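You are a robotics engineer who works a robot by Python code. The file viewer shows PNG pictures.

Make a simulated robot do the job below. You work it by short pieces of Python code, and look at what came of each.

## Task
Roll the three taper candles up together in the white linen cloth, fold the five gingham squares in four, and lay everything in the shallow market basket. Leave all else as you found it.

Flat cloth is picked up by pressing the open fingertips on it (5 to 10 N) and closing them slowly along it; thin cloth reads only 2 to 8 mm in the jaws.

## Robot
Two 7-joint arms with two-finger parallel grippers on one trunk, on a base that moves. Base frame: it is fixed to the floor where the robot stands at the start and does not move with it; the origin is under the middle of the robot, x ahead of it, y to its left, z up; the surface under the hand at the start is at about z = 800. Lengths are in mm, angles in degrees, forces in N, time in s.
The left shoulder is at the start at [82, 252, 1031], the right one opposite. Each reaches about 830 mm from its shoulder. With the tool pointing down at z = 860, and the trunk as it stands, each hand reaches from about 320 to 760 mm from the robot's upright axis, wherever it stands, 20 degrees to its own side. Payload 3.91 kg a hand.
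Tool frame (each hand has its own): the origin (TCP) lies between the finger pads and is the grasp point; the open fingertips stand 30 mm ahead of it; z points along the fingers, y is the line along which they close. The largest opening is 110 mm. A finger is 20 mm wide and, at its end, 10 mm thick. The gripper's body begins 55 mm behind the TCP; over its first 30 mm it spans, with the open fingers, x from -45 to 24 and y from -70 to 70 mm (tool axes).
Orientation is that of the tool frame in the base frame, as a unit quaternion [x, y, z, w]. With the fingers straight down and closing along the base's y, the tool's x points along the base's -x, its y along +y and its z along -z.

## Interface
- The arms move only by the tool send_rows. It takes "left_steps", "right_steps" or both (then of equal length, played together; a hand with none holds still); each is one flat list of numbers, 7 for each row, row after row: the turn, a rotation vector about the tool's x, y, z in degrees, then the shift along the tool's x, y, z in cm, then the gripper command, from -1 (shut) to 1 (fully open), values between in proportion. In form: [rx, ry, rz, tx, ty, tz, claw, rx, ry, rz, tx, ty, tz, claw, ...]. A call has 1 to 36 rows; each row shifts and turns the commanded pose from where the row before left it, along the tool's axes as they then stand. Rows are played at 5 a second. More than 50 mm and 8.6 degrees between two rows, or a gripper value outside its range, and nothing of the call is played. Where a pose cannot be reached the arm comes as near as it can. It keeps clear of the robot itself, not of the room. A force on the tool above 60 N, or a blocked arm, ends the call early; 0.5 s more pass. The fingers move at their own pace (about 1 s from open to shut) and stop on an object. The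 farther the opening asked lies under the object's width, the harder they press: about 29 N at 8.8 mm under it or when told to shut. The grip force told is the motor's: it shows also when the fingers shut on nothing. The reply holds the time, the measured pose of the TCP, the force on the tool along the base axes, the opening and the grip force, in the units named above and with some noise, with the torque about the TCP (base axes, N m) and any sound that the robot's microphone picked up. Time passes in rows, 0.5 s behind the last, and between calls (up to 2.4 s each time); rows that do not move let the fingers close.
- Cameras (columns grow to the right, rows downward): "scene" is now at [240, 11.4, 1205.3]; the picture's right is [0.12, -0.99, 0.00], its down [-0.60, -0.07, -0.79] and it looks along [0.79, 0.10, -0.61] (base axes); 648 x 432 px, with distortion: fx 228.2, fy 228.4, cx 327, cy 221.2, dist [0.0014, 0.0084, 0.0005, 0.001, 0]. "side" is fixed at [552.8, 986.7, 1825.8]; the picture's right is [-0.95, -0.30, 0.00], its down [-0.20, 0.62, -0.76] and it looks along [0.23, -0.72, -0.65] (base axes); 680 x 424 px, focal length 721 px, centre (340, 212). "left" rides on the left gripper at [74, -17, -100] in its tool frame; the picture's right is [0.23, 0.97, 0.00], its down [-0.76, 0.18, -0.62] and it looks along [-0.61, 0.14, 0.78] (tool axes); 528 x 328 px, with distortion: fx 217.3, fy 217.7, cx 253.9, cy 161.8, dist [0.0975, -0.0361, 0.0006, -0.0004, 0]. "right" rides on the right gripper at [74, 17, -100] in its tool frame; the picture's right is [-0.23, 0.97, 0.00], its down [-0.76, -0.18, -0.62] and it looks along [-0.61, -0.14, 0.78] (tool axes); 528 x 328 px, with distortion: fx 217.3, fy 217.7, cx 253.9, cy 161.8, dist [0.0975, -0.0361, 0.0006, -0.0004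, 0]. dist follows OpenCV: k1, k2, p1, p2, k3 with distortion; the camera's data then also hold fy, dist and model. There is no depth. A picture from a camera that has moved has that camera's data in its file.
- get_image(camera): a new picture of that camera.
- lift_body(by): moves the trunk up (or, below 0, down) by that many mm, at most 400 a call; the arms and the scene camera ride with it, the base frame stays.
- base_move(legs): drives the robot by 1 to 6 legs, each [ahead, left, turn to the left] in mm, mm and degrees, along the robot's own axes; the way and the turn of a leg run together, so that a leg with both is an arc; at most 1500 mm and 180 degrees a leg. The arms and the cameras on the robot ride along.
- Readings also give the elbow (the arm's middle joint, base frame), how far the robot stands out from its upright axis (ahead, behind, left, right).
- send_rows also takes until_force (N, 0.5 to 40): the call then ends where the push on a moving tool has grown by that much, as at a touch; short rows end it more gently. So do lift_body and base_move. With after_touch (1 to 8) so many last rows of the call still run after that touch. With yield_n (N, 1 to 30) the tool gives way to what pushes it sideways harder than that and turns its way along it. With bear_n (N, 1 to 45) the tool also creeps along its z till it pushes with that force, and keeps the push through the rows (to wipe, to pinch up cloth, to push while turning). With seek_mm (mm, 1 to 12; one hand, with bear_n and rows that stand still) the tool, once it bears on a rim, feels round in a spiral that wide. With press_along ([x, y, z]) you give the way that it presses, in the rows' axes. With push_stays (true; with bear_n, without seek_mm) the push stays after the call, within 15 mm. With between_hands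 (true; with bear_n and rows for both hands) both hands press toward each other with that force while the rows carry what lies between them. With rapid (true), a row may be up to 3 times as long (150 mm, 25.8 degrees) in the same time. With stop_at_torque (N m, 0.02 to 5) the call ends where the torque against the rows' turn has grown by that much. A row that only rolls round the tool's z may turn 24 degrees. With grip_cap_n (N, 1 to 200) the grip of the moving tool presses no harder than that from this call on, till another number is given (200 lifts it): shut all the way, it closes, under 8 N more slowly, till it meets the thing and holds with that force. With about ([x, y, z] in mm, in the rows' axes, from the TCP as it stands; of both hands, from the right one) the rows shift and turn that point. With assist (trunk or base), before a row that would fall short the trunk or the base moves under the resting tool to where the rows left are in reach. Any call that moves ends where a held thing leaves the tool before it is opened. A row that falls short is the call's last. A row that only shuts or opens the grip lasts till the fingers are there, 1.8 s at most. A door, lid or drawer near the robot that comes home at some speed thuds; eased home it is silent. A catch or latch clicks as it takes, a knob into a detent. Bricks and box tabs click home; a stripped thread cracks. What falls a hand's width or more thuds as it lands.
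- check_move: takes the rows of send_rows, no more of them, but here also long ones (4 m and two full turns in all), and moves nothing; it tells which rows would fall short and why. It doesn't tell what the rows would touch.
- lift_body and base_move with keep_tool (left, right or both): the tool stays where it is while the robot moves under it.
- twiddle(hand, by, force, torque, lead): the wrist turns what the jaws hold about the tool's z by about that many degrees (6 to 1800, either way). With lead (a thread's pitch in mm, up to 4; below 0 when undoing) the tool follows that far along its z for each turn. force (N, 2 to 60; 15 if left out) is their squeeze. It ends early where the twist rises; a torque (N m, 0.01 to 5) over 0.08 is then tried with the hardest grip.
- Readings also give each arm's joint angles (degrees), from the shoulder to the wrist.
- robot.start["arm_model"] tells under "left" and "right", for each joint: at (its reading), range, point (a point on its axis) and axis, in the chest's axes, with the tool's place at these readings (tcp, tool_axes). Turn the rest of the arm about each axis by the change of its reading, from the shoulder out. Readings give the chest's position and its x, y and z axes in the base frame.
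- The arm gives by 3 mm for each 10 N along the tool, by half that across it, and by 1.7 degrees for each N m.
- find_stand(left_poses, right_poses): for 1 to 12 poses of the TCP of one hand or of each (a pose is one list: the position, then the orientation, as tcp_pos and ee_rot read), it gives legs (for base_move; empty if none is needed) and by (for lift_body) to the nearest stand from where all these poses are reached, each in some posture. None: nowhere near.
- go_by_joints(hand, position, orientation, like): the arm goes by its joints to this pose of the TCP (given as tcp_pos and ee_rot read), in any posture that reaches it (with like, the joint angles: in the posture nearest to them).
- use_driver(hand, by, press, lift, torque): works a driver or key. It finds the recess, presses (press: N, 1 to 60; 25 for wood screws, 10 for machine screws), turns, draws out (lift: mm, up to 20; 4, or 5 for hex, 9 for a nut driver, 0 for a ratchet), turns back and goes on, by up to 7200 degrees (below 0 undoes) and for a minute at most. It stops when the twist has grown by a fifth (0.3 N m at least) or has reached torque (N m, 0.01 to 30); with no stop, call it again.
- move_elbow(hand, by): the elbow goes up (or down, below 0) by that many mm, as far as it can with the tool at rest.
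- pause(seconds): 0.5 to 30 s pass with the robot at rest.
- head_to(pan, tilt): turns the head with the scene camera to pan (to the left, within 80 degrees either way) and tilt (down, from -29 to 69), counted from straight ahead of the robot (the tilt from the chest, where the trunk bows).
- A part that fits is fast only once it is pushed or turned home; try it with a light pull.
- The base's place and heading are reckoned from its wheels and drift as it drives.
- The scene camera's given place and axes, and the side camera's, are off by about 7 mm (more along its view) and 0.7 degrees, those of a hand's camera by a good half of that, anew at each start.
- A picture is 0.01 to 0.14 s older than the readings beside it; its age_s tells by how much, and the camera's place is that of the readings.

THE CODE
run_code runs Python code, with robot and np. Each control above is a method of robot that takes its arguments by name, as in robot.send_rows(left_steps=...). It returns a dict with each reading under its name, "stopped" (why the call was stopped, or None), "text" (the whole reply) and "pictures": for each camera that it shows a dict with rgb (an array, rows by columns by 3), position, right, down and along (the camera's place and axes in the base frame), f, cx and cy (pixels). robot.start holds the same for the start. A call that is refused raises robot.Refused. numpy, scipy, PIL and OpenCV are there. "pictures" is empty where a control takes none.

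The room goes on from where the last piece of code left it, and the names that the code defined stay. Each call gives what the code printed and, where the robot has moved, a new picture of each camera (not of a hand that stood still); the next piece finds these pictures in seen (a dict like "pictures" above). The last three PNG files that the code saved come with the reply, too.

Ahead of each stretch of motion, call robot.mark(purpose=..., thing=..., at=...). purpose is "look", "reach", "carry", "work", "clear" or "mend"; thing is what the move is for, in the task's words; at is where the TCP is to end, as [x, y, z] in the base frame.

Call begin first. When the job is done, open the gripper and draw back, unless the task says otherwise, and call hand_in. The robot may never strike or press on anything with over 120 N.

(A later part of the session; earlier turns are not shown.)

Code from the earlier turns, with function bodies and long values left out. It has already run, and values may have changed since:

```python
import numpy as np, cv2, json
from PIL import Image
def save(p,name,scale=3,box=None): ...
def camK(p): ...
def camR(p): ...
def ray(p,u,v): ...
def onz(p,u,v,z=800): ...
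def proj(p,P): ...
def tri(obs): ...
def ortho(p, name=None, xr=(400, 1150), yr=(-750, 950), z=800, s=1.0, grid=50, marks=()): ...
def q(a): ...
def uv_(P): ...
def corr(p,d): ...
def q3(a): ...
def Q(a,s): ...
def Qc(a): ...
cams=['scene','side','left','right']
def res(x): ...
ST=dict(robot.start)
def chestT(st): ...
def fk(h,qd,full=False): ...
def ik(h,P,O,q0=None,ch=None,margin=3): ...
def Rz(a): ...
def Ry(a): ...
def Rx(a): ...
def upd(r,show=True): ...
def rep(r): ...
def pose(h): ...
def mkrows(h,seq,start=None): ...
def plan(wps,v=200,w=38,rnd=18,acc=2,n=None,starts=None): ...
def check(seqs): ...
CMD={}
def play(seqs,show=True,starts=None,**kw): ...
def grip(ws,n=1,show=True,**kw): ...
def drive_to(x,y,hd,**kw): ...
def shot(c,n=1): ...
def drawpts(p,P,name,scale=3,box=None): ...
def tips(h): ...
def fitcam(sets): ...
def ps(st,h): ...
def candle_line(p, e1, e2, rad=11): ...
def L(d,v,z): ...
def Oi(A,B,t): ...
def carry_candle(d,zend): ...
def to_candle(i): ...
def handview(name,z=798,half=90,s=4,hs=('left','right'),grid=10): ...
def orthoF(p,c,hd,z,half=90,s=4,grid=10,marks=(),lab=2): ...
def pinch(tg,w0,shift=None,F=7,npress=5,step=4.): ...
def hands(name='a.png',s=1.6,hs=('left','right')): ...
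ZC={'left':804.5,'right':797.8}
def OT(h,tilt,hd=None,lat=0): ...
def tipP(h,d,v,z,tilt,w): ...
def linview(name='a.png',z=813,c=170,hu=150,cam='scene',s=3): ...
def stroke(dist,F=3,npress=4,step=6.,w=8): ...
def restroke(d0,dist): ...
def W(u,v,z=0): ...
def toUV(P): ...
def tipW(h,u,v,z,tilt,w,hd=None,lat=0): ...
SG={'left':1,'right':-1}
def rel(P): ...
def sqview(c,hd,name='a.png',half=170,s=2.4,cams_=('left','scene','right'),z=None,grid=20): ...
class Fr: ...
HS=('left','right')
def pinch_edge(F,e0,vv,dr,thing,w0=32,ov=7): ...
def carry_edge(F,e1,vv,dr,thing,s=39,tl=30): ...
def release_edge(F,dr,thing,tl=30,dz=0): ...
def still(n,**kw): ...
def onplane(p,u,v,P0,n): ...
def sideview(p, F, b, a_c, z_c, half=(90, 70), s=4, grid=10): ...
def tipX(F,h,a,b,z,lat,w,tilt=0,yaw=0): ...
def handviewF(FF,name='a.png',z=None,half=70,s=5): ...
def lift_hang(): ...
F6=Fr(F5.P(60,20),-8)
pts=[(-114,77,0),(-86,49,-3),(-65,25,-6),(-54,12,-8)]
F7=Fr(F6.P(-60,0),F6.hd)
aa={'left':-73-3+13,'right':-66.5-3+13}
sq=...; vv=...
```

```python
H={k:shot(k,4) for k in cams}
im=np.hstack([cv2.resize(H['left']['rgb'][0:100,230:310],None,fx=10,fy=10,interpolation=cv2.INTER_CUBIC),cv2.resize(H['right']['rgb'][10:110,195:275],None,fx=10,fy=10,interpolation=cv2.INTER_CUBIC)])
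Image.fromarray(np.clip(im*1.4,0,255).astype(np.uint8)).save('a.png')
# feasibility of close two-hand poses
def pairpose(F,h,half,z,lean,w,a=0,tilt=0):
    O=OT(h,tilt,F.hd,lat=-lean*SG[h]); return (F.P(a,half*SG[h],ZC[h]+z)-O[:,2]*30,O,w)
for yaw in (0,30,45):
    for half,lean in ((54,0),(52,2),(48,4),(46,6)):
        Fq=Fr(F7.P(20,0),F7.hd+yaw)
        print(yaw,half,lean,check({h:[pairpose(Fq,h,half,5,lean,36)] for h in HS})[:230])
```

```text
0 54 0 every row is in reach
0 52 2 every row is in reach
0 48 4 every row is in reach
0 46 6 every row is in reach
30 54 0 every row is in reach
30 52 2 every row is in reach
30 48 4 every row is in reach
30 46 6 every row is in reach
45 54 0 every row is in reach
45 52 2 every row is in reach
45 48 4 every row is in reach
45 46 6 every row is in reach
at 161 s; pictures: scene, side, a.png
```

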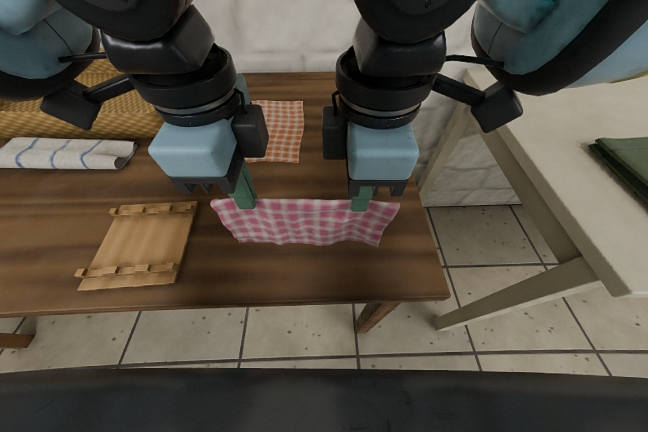

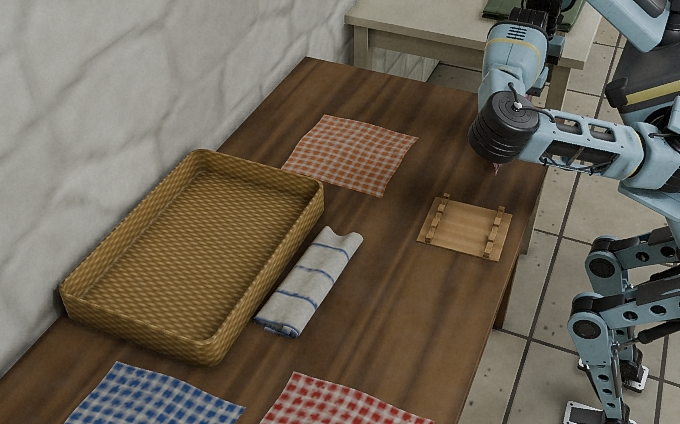

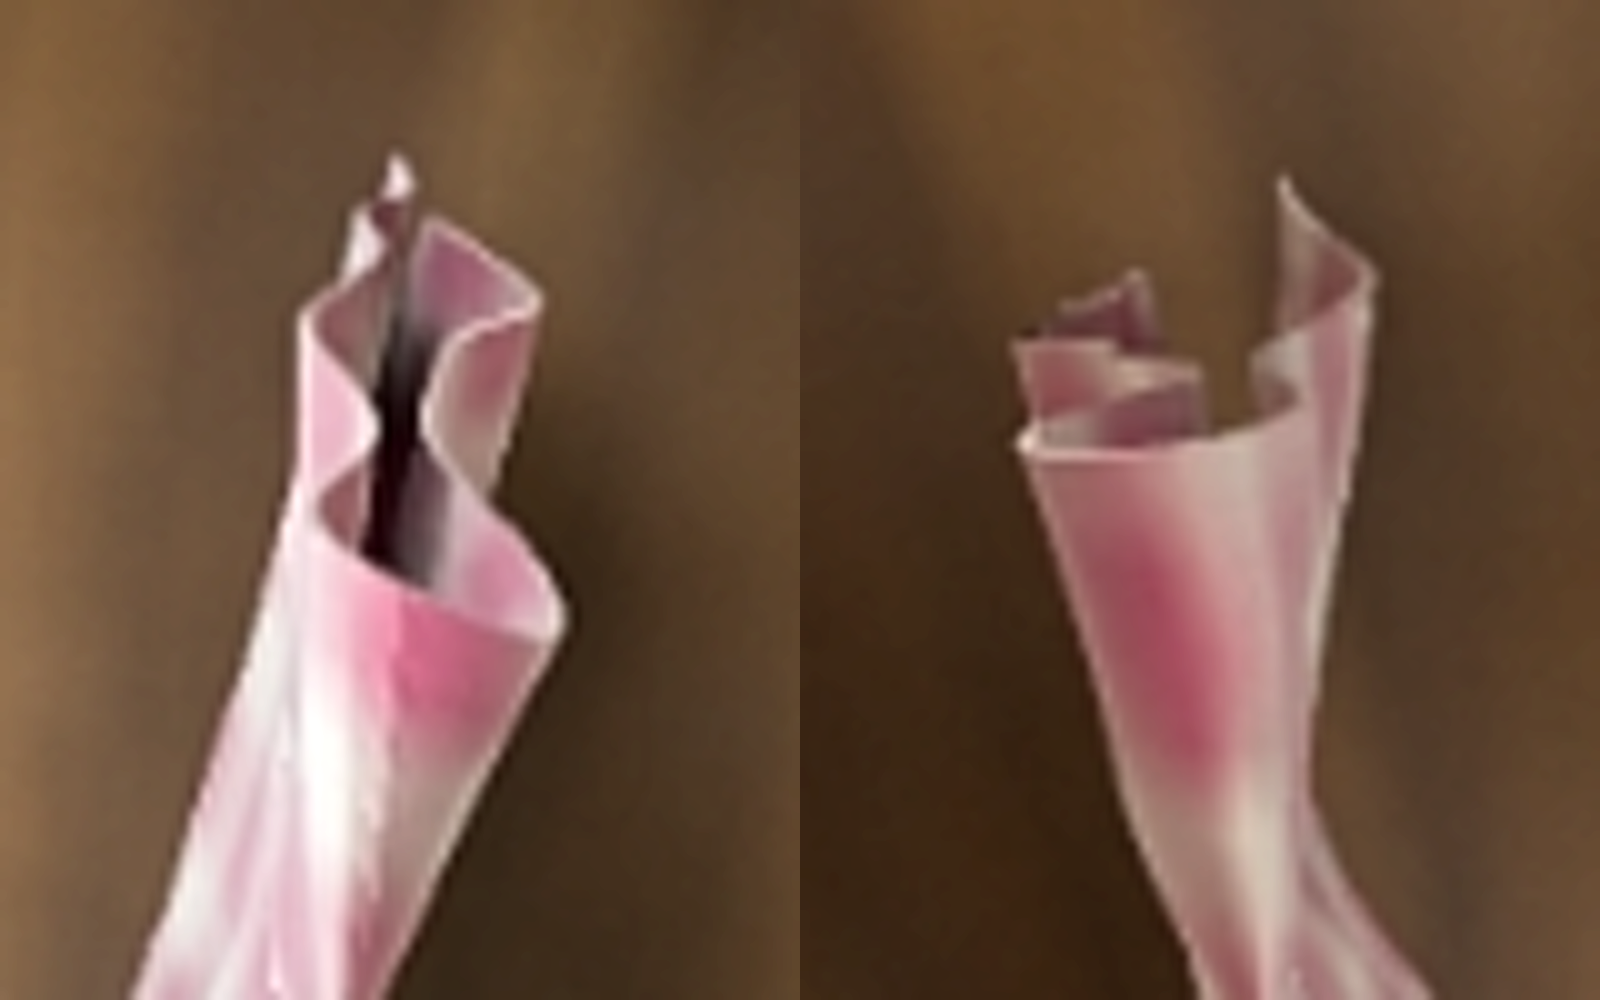

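```python
def lay2(F,a0,dr,vv,ell=110,tl=25,F0=None):
    pts=[(9,ell+8,0),(36,ell-18,.12),(76,ell-55,.48),(110,25,.85),(128,12,1)]
    sq=plan({h:[F.tip(h,a0+dr*a,vv[h],z,-dr*t*tl,0) for a,z,t in pts] for h in HS},v=[90,100,100,90,60]); c=check(sq)
    if 'every row' not in c: print(c); return None
    return play(sq,show=False)
def rel2(F,a0,dr,vv,thing,tl=25):
    robot.mark(purpose='clear',thing=thing,at=list(F.tip('right',a0+dr*132,vv['right'],56,0,30)[0]))
    sq={h:[F.tip(h,a0+dr*a,vv[h],z,-dr*t*tl/25,w) for a,z,t,w in [(129,14,25,14),(132,16,25,24),(137,22,24,28),(141,34,22,30),(139,48,17,32),(132,58,11,32)]] for h in HS}
    return play(sq)
r=lay2(F7,-55,1,vv); hands()
r=rel2(F7,-55,1,vv,'pink gingham square'); hands('b.png')
ps_=sqview(F7.P(20,0),F7.hd,'c.png',half=150,s=3.2,cams_=('scene',))
```

```text
t=165.2 stop=None
  l [727.3, -401.7, 892.3] w=32.2 gf=0.1 F=[-0.9, -0.1, -0.1] T=[0.04, -0.13, -0.01]
  r [706.2, -543.4, 885.1] w=32.5 gf=0.1 F=[0.1, 0.0, -0.2] T=[-0.02, 0.01, 0.0]
  left joints allow a turn about the tool's z of: [140.0, -220.0]
  right joints allow a turn about the tool's z of: [220.0, -140.0]
at 165 s; pictures: scene, right, left, side, a.png, b.png, c.png
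```

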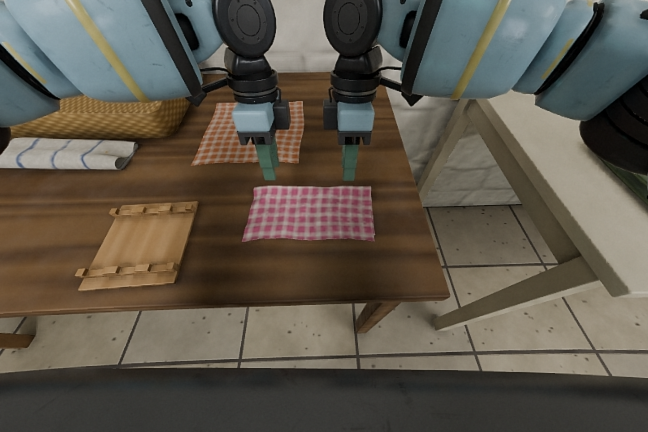

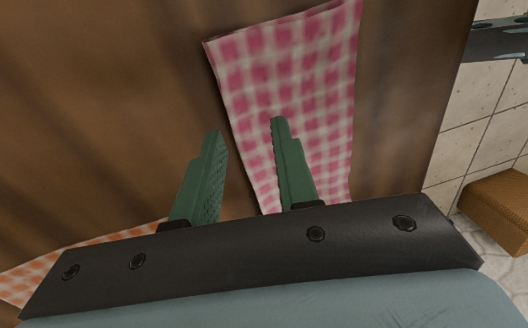

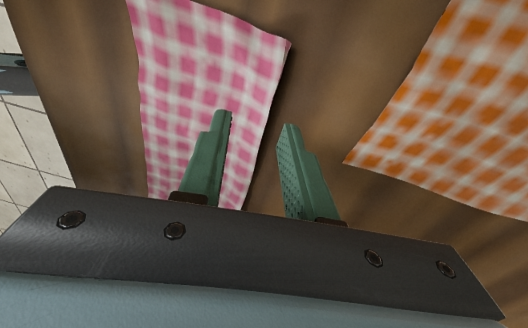

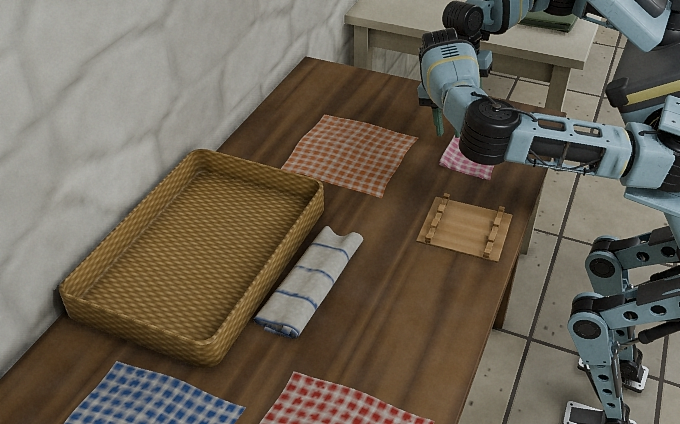

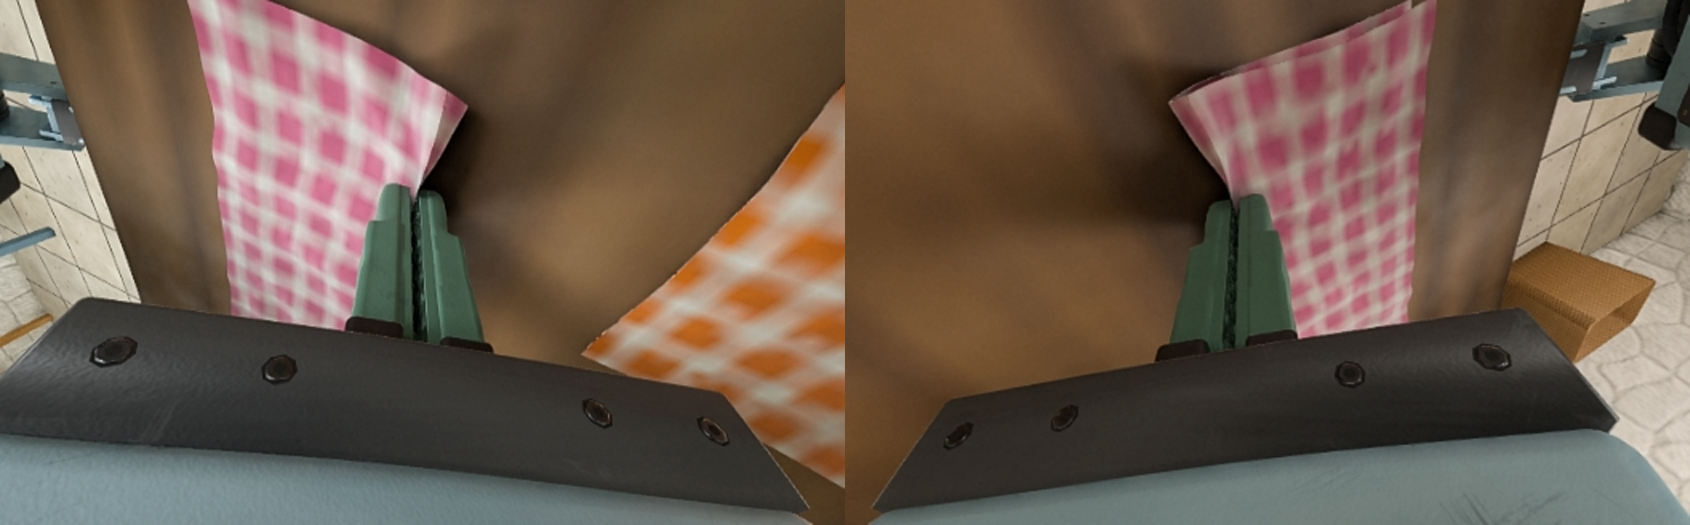

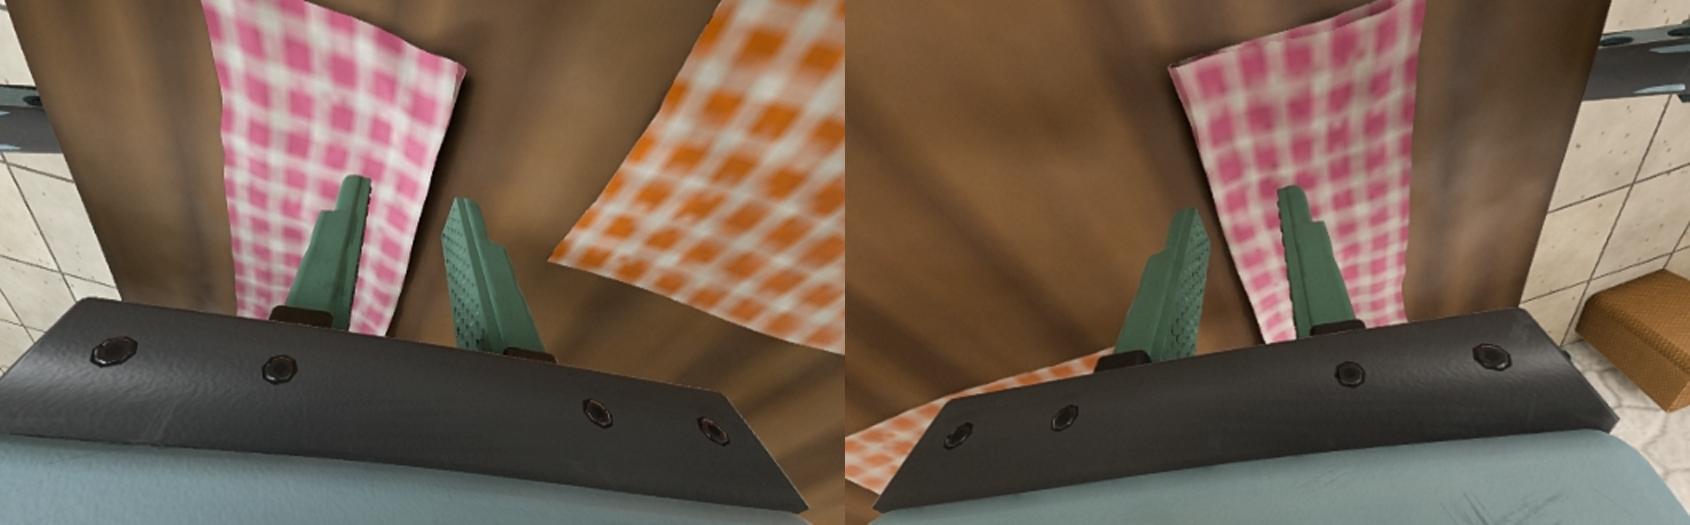

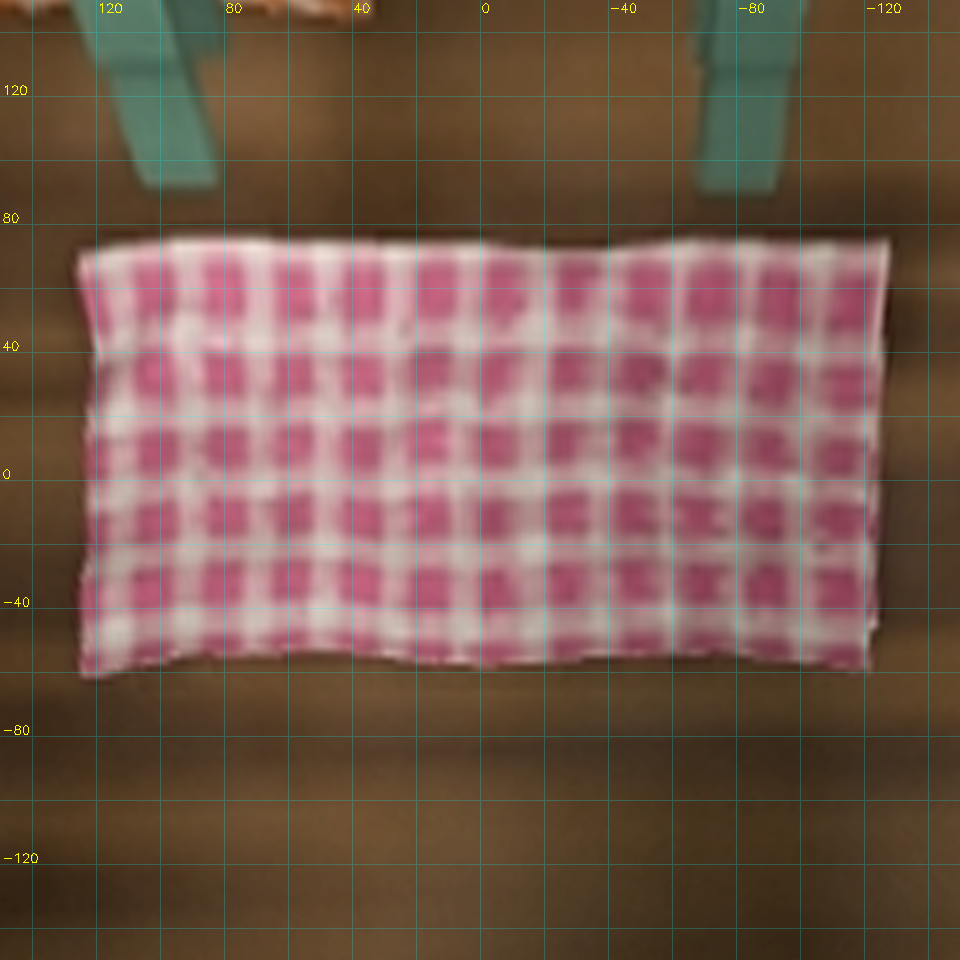

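```python
def goto_mid(F,h,w0,park,thing):
    o='left' if h=='right' else 'right'
    robot.mark(purpose='reach',thing=thing,at=list(tipX(F,h,0,0,0,0,w0)[0]))
    Pr,Or_=pose(h); T=tipX(F,h,0,0,24,0,w0); Po,Oo=pose(o)
    wp={h:[(Pr+(T[0]-Pr)*[.35,.2,0.1],Oi(Or_,T[1],.4),w0),(T[0]+[0,0,14],Oi(Or_,T[1],.94),w0),T],
        o:[(Po+(park[0]-Po)*.7,Oi(Oo,park[1],.6),park[2]),(Po+(park[0]-Po)*.98,park[1],park[2]),park]}
    sq=plan(wp,v=[200,200,80],w=41); c=check(sq)
    if 'every row' not in c: print(c); return
    return play(sq,show=False)
F8=Fr(F7.P(26,0),F7.hd); h='right'
goto_mid(F8,h,36,F8.tip('left',0,190,62,0,34),'pink gingham square')
ps_=sqview(F8.c,F8.hd,'a.png',half=150,s=2.6,cams_=('scene','right'),z={'scene':805,'right':799})
play(plan({h:[tipX(F8,h,0,0,3.5,0,36)]},v=70),show=False)
r=pinch({h:CMD[h]},36,npress=4); hands('b.png',hs=(h,'left'))
```

```text
t=174.2 stop=None
  l [686.8, -276.7, 896.8] w=32.2 gf=0.0 F=[-0.6, -0.2, 0.0] T=[0.03, -0.08, 0.0]
  r [660.5, -464.2, 827.3] w=1.8 gf=29.0 F=[-0.3, 0.9, 6.7] T=[0.01, 0.0, 0.0]
  left_mean force: [-0.57, -0.21, -0.04]
  right_mean force: [-0.4, 0.02, 6.38]
  right joints allow a turn about the tool's z of: [90.0, -250.0]
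at 174 s; pictures: scene, right, left, side, a.png, b.png
```

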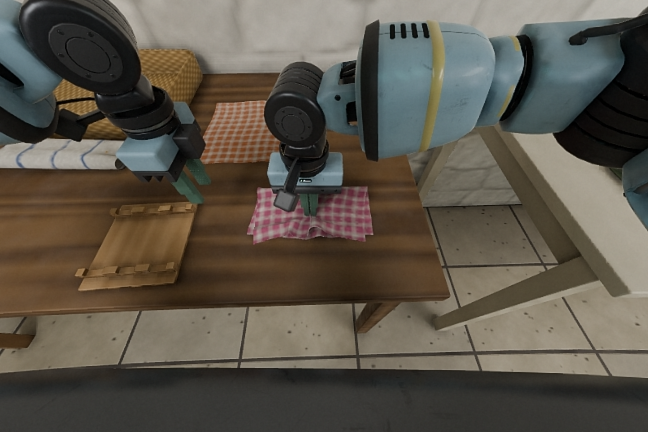

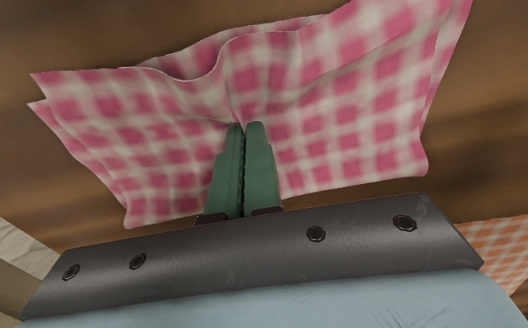

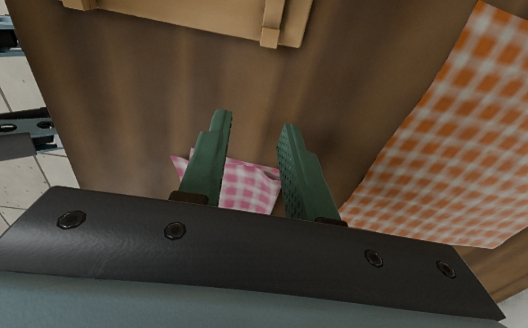

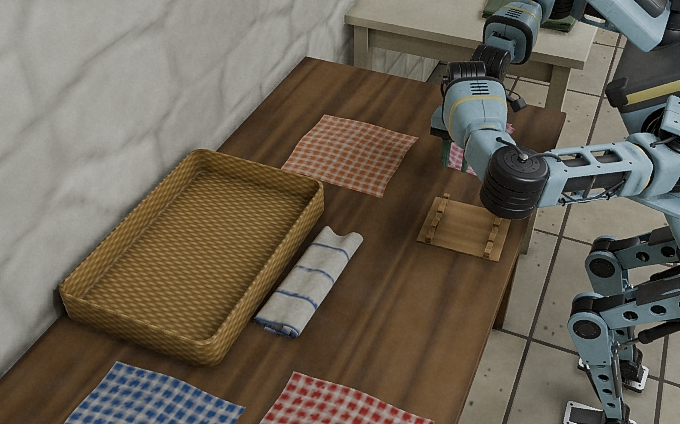

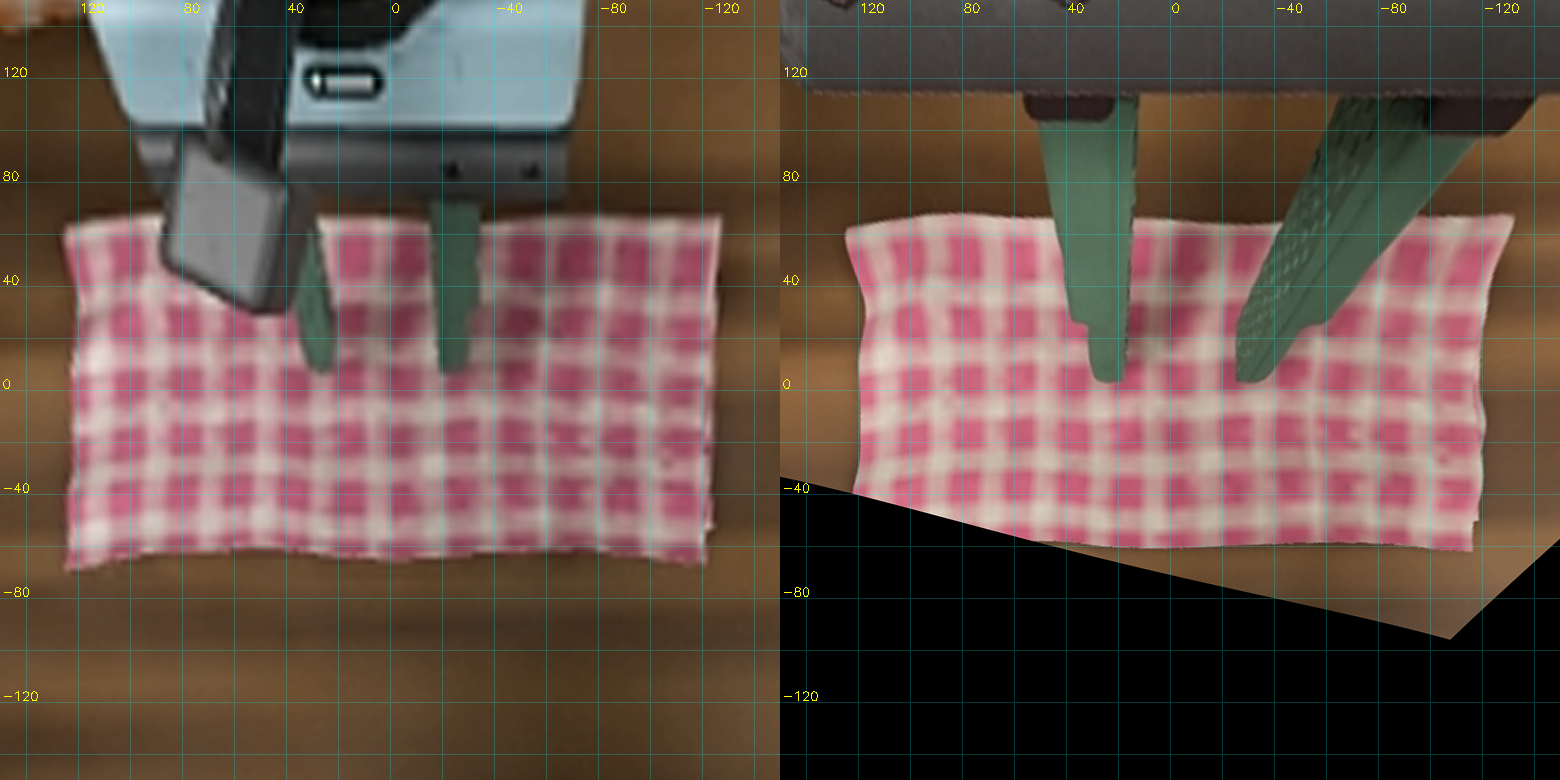

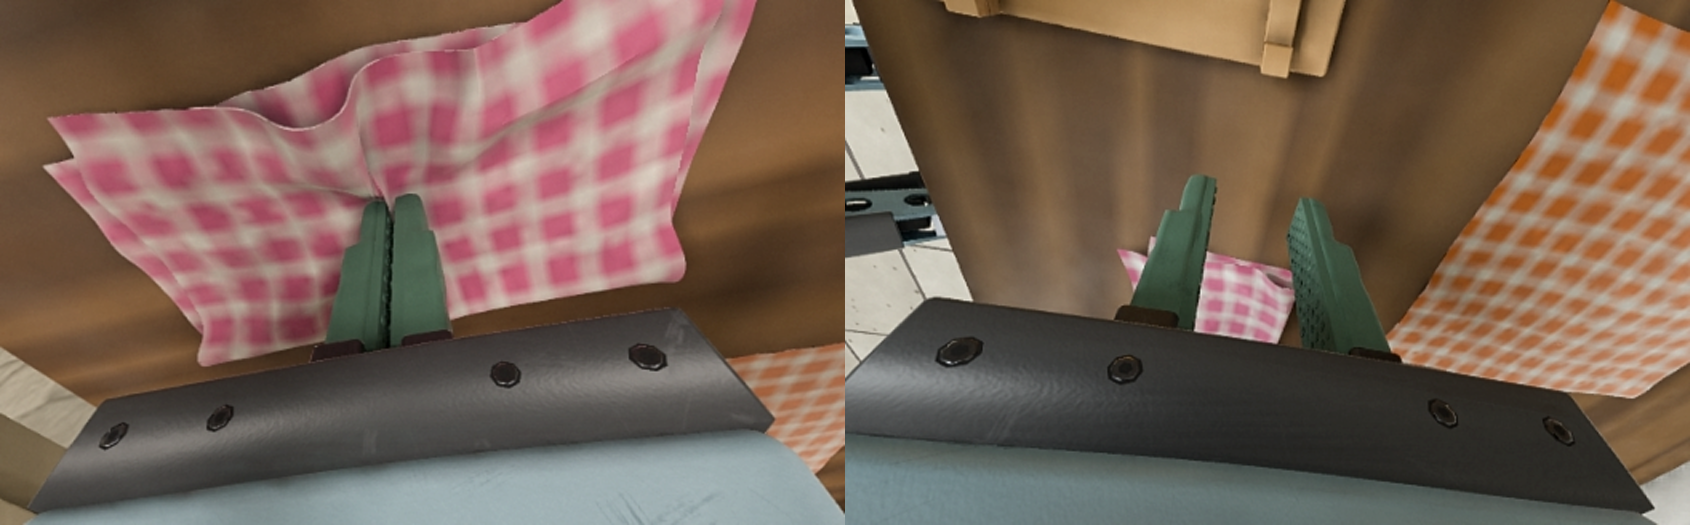

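```python
old=ps_
new=sqview(F8.c,F8.hd,'a.png',half=150,s=2.6,cams_=('scene','right'),z={'scene':805,'right':799})
save(new['right'],'b.png',3); save(new['scene'],'c.png',8,(235,170,390,255))
```

```text
at 174 s; pictures: a.png, b.png, c.png
```

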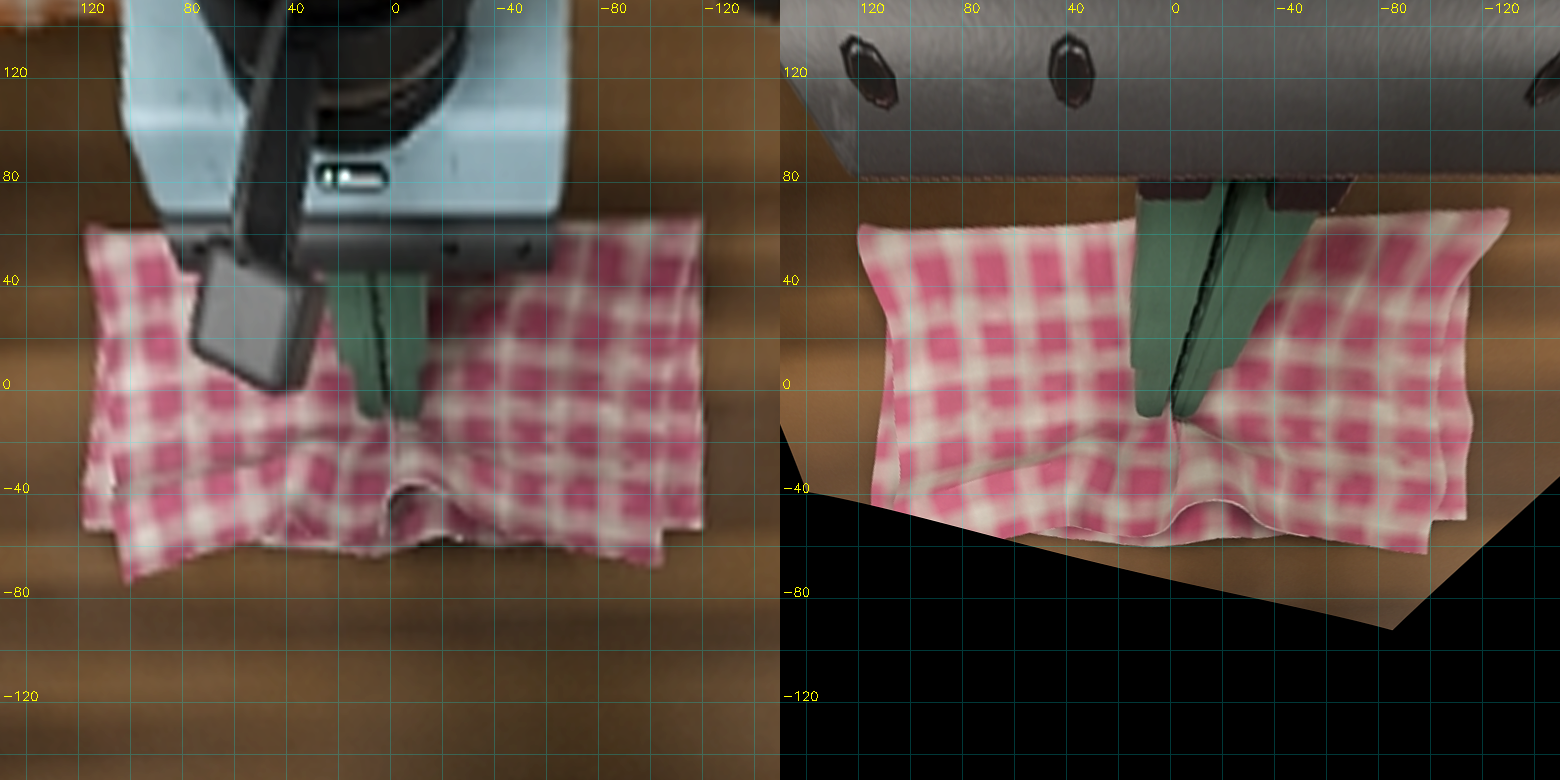

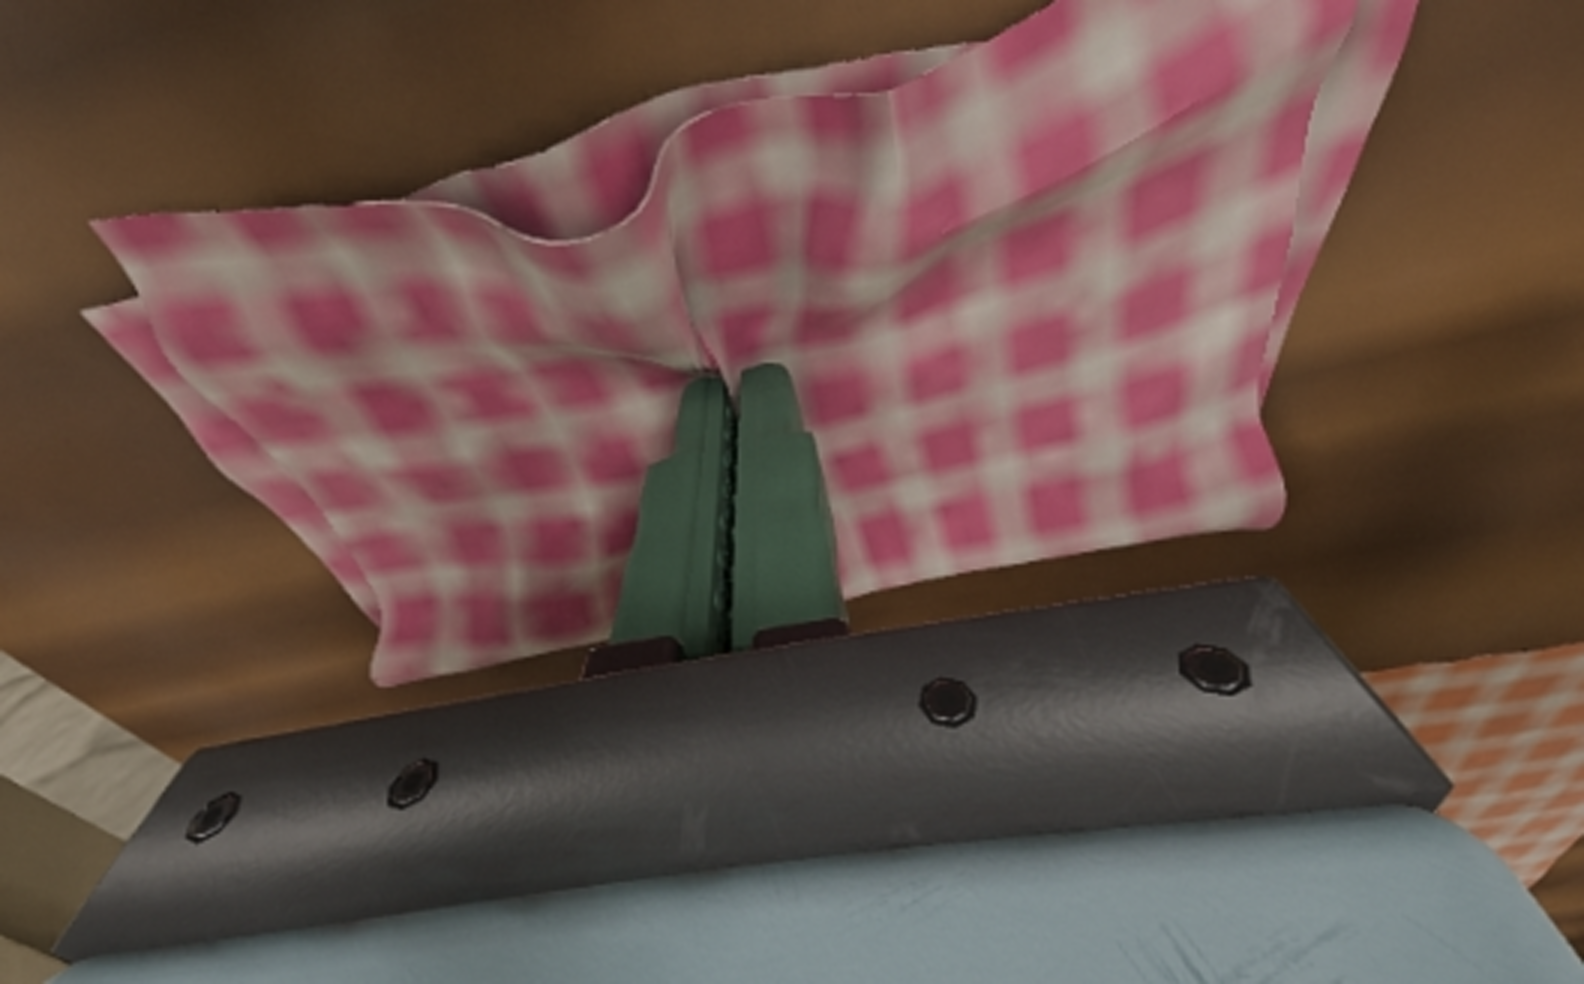

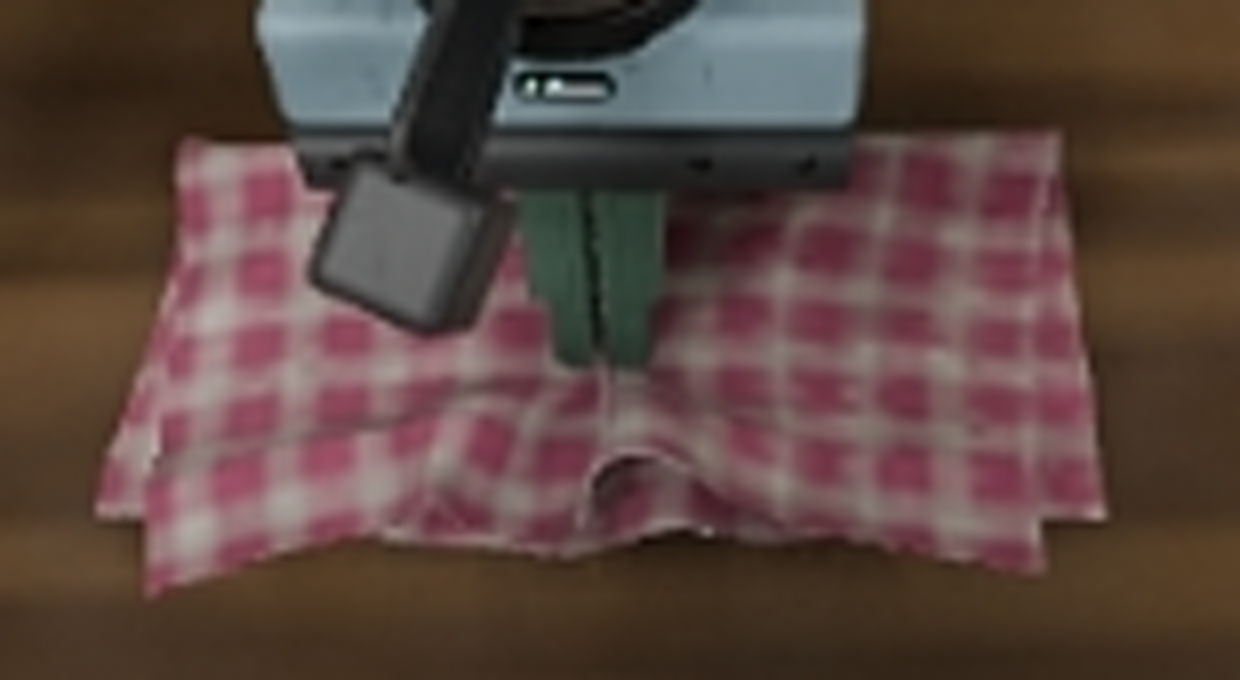

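```python
h='right'
robot.mark(purpose='mend',thing='pink gingham square',at=list(pose(h)[0]))
P,O=pose(h)
r=play({h:[(P,O,w) for w in (6,11,16,21,26,30,34,37,37)]},bear_n=4)
F9=Fr(F8.P(60,0),F8.hd); vv={'left':96,'right':-96}
Pr,Or_=pose('right'); T=F9.tip('right',-9,-96,26,0,26)
wp={'right':[(Pr+[0,0,26],Or_,37),(Pr+(T[0]-Pr)*.5+[0,0,34],Oi(Or_,T[1],.5),30),(T[0]+[0,0,8],Oi(Or_,T[1],.97),26),T],
    'left':[F8.tip('left',0,190,62,0,32),F9.tip('left',-30,165,56,0,30),F9.tip('left',-10,98,34,0,26),F9.tip('left',-9,96,26,0,26)]}
sq=plan(wp,v=[80,200,200,80],w=41); print(check(sq)); r=play(sq)
handviewF({h:Fr(F9.P(0,vv[h]),F9.hd) for h in HS},z={'left':808,'right':801},half=80)
ps_=sqview(F8.c,F8.hd,'b.png',half=150,s=3.2,cams_=('scene',))
```

```text
t=181.8 stop=None
  l [686.8, -276.8, 896.8] w=32.2 gf=0.1 F=[-0.7, -0.3, -0.1] T=[0.04, -0.09, 0.0]
  r [660.1, -464.7, 827.4] w=36.5 gf=0.0 F=[0.4, 0.5, 4.3] T=[-0.05, -0.02, 0.01]
  left_mean force: [-0.6, -0.27, -0.01]
  right_mean force: [0.23, 0.48, 4.16]
  right joints allow a turn about the tool's z of: [90.0, -250.0]
every row is in reach
t=185.1 stop=None
  l [724.5, -377.9, 860.6] w=26.2 gf=0.0 F=[-0.6, -0.3, 0.0] T=[0.06, -0.08, 0.0]
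  r [697.4, -568.6, 852.5] w=27.8 gf=0.0 F=[-0.1, 0.4, -0.2] T=[-0.04, -0.01, 0.0]
  left joints allow a turn about the tool's z of: [140.0, -200.0]
  right joints allow a turn about the tool's z of: [190.0, -150.0]
at 185 s; pictures: scene, right, left, side, a.png, b.png
```

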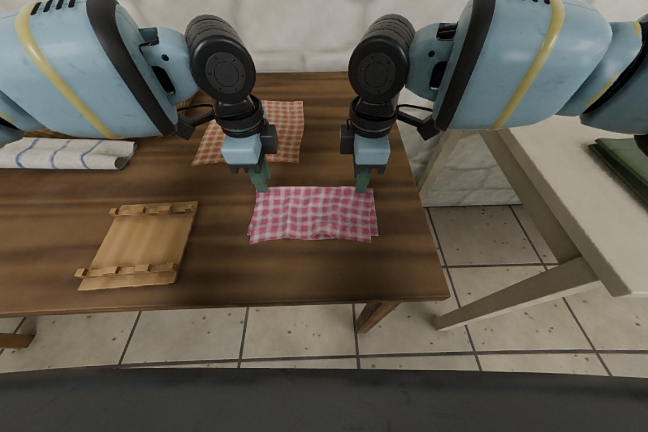

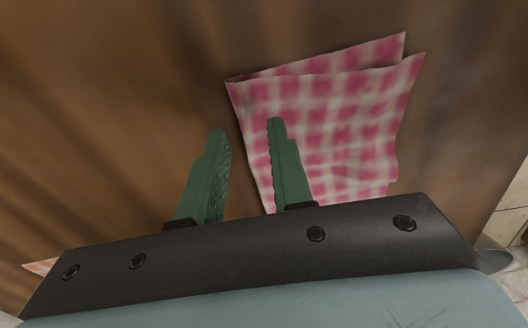

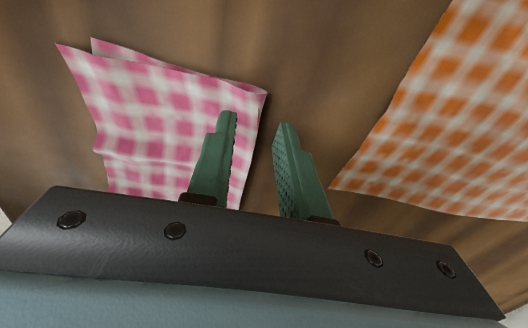

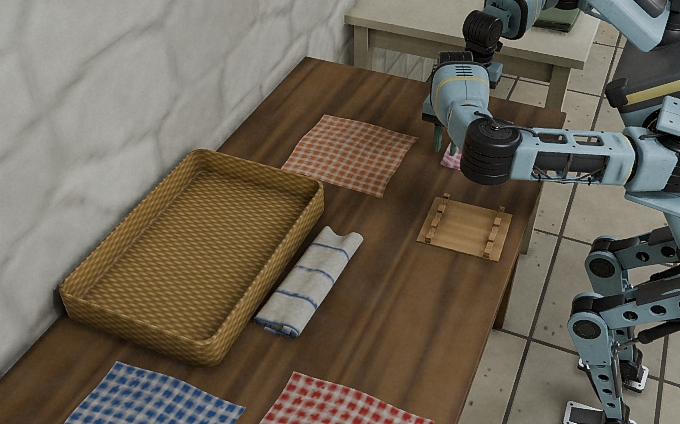

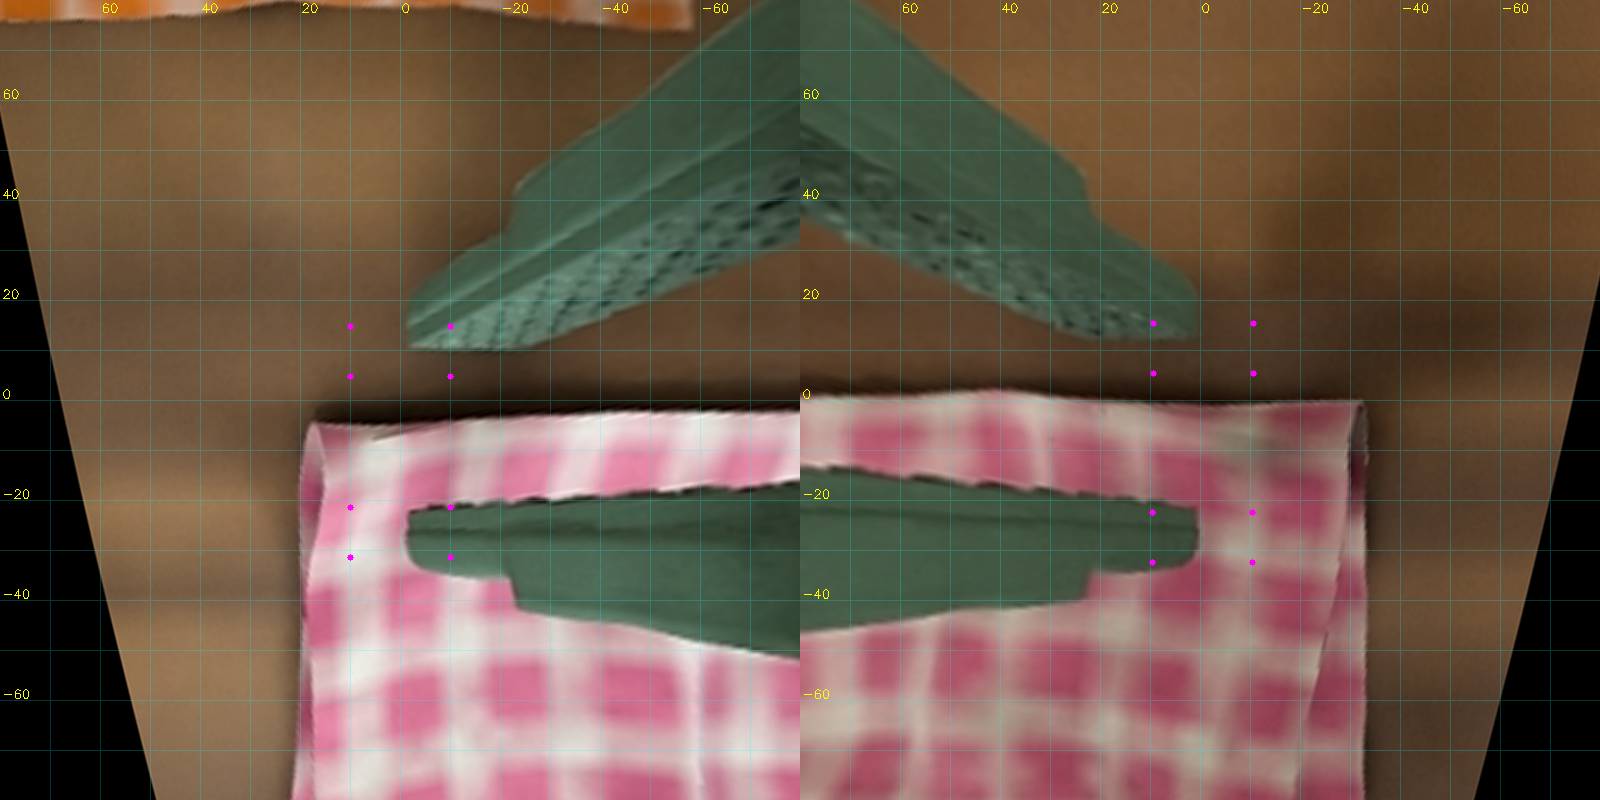

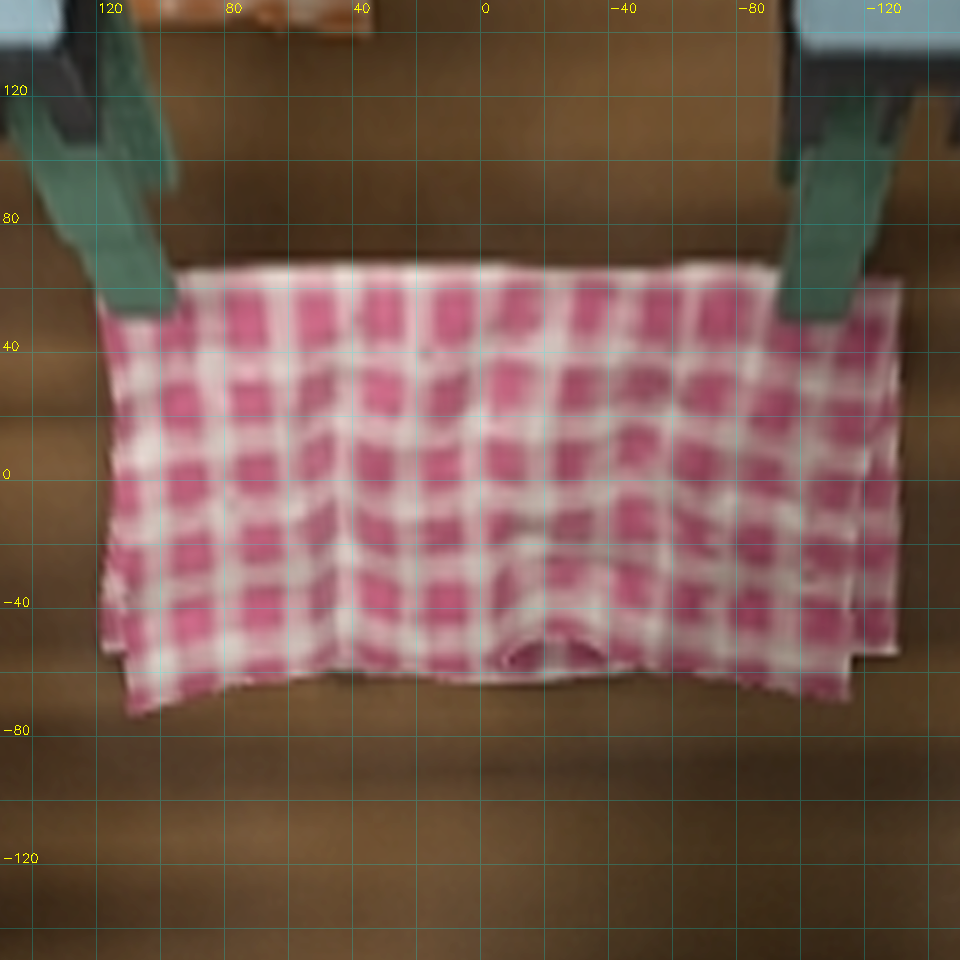

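```python
vv={'left':88,'right':-100}; aa={'left':-13,'right':-10}
robot.mark(purpose='work',thing='pink gingham square',at=list(F9.tip('right',-19,-70,7,0,0)[0]))
play(plan({h:[F9.tip(h,aa[h],vv[h],15,0,26),F9.tip(h,aa[h],vv[h],3,0,26)] for h in HS},v=60),show=False)
r=pinch({h:CMD[h] for h in HS},26,shift={h:-F9.eu*9 for h in HS},npress=4,step=4.3)
if all(1<ST[h+'_gripper_width']<10 for h in HS):
    sq=plan({h:[F9.tip(h,aa[h]-9,vv[h],8,0,0),F9.tip(h,aa[h]-9,vv[h]-30*SG[h],8,0,0)] for h in HS},v=[40,40]); print(check(sq))
    r=play(sq); hands('a.png'); p=shot('scene',3); save(p,'b.png',8,(235,165,390,255))
    Image.fromarray(orthoF(p,F8.c,F8.hd,805,150,3,20)).save('c.png')
```

```text
t=189.0 stop=None
  l [710.7, -384.5, 836.0] w=1.8 gf=29.0 F=[1.5, -1.6, 7.4] T=[0.0, -0.07, 0.0]
  r [687.4, -570.0, 827.1] w=1.9 gf=28.9 F=[1.7, 1.7, 7.3] T=[-0.03, 0.03, -0.01]
  left_mean force: [1.56, -1.63, 7.28]
  right_mean force: [1.72, 1.62, 6.79]
  left joints allow a turn about the tool's z of: [150.0, -190.0]
  right joints allow a turn about the tool's z of: [190.0, -150.0]
every row is in reach
t=190.7 stop=None
  l [704.3, -413.1, 839.1] w=1.8 gf=29.5 F=[-0.4, -0.2, -0.3] T=[0.04, -0.06, -0.01]
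  r [690.0, -540.9, 832.4] w=1.8 gf=29.1 F=[-0.1, 0.2, -0.1] T=[-0.03, -0.01, 0.0]
  left joints allow a turn about the tool's z of: [150.0, -190.0]
  right joints allow a turn about the tool's z of: [190.0, -150.0]
at 191 s; pictures: scene, right, left, side, a.png, b.png, c.png
```

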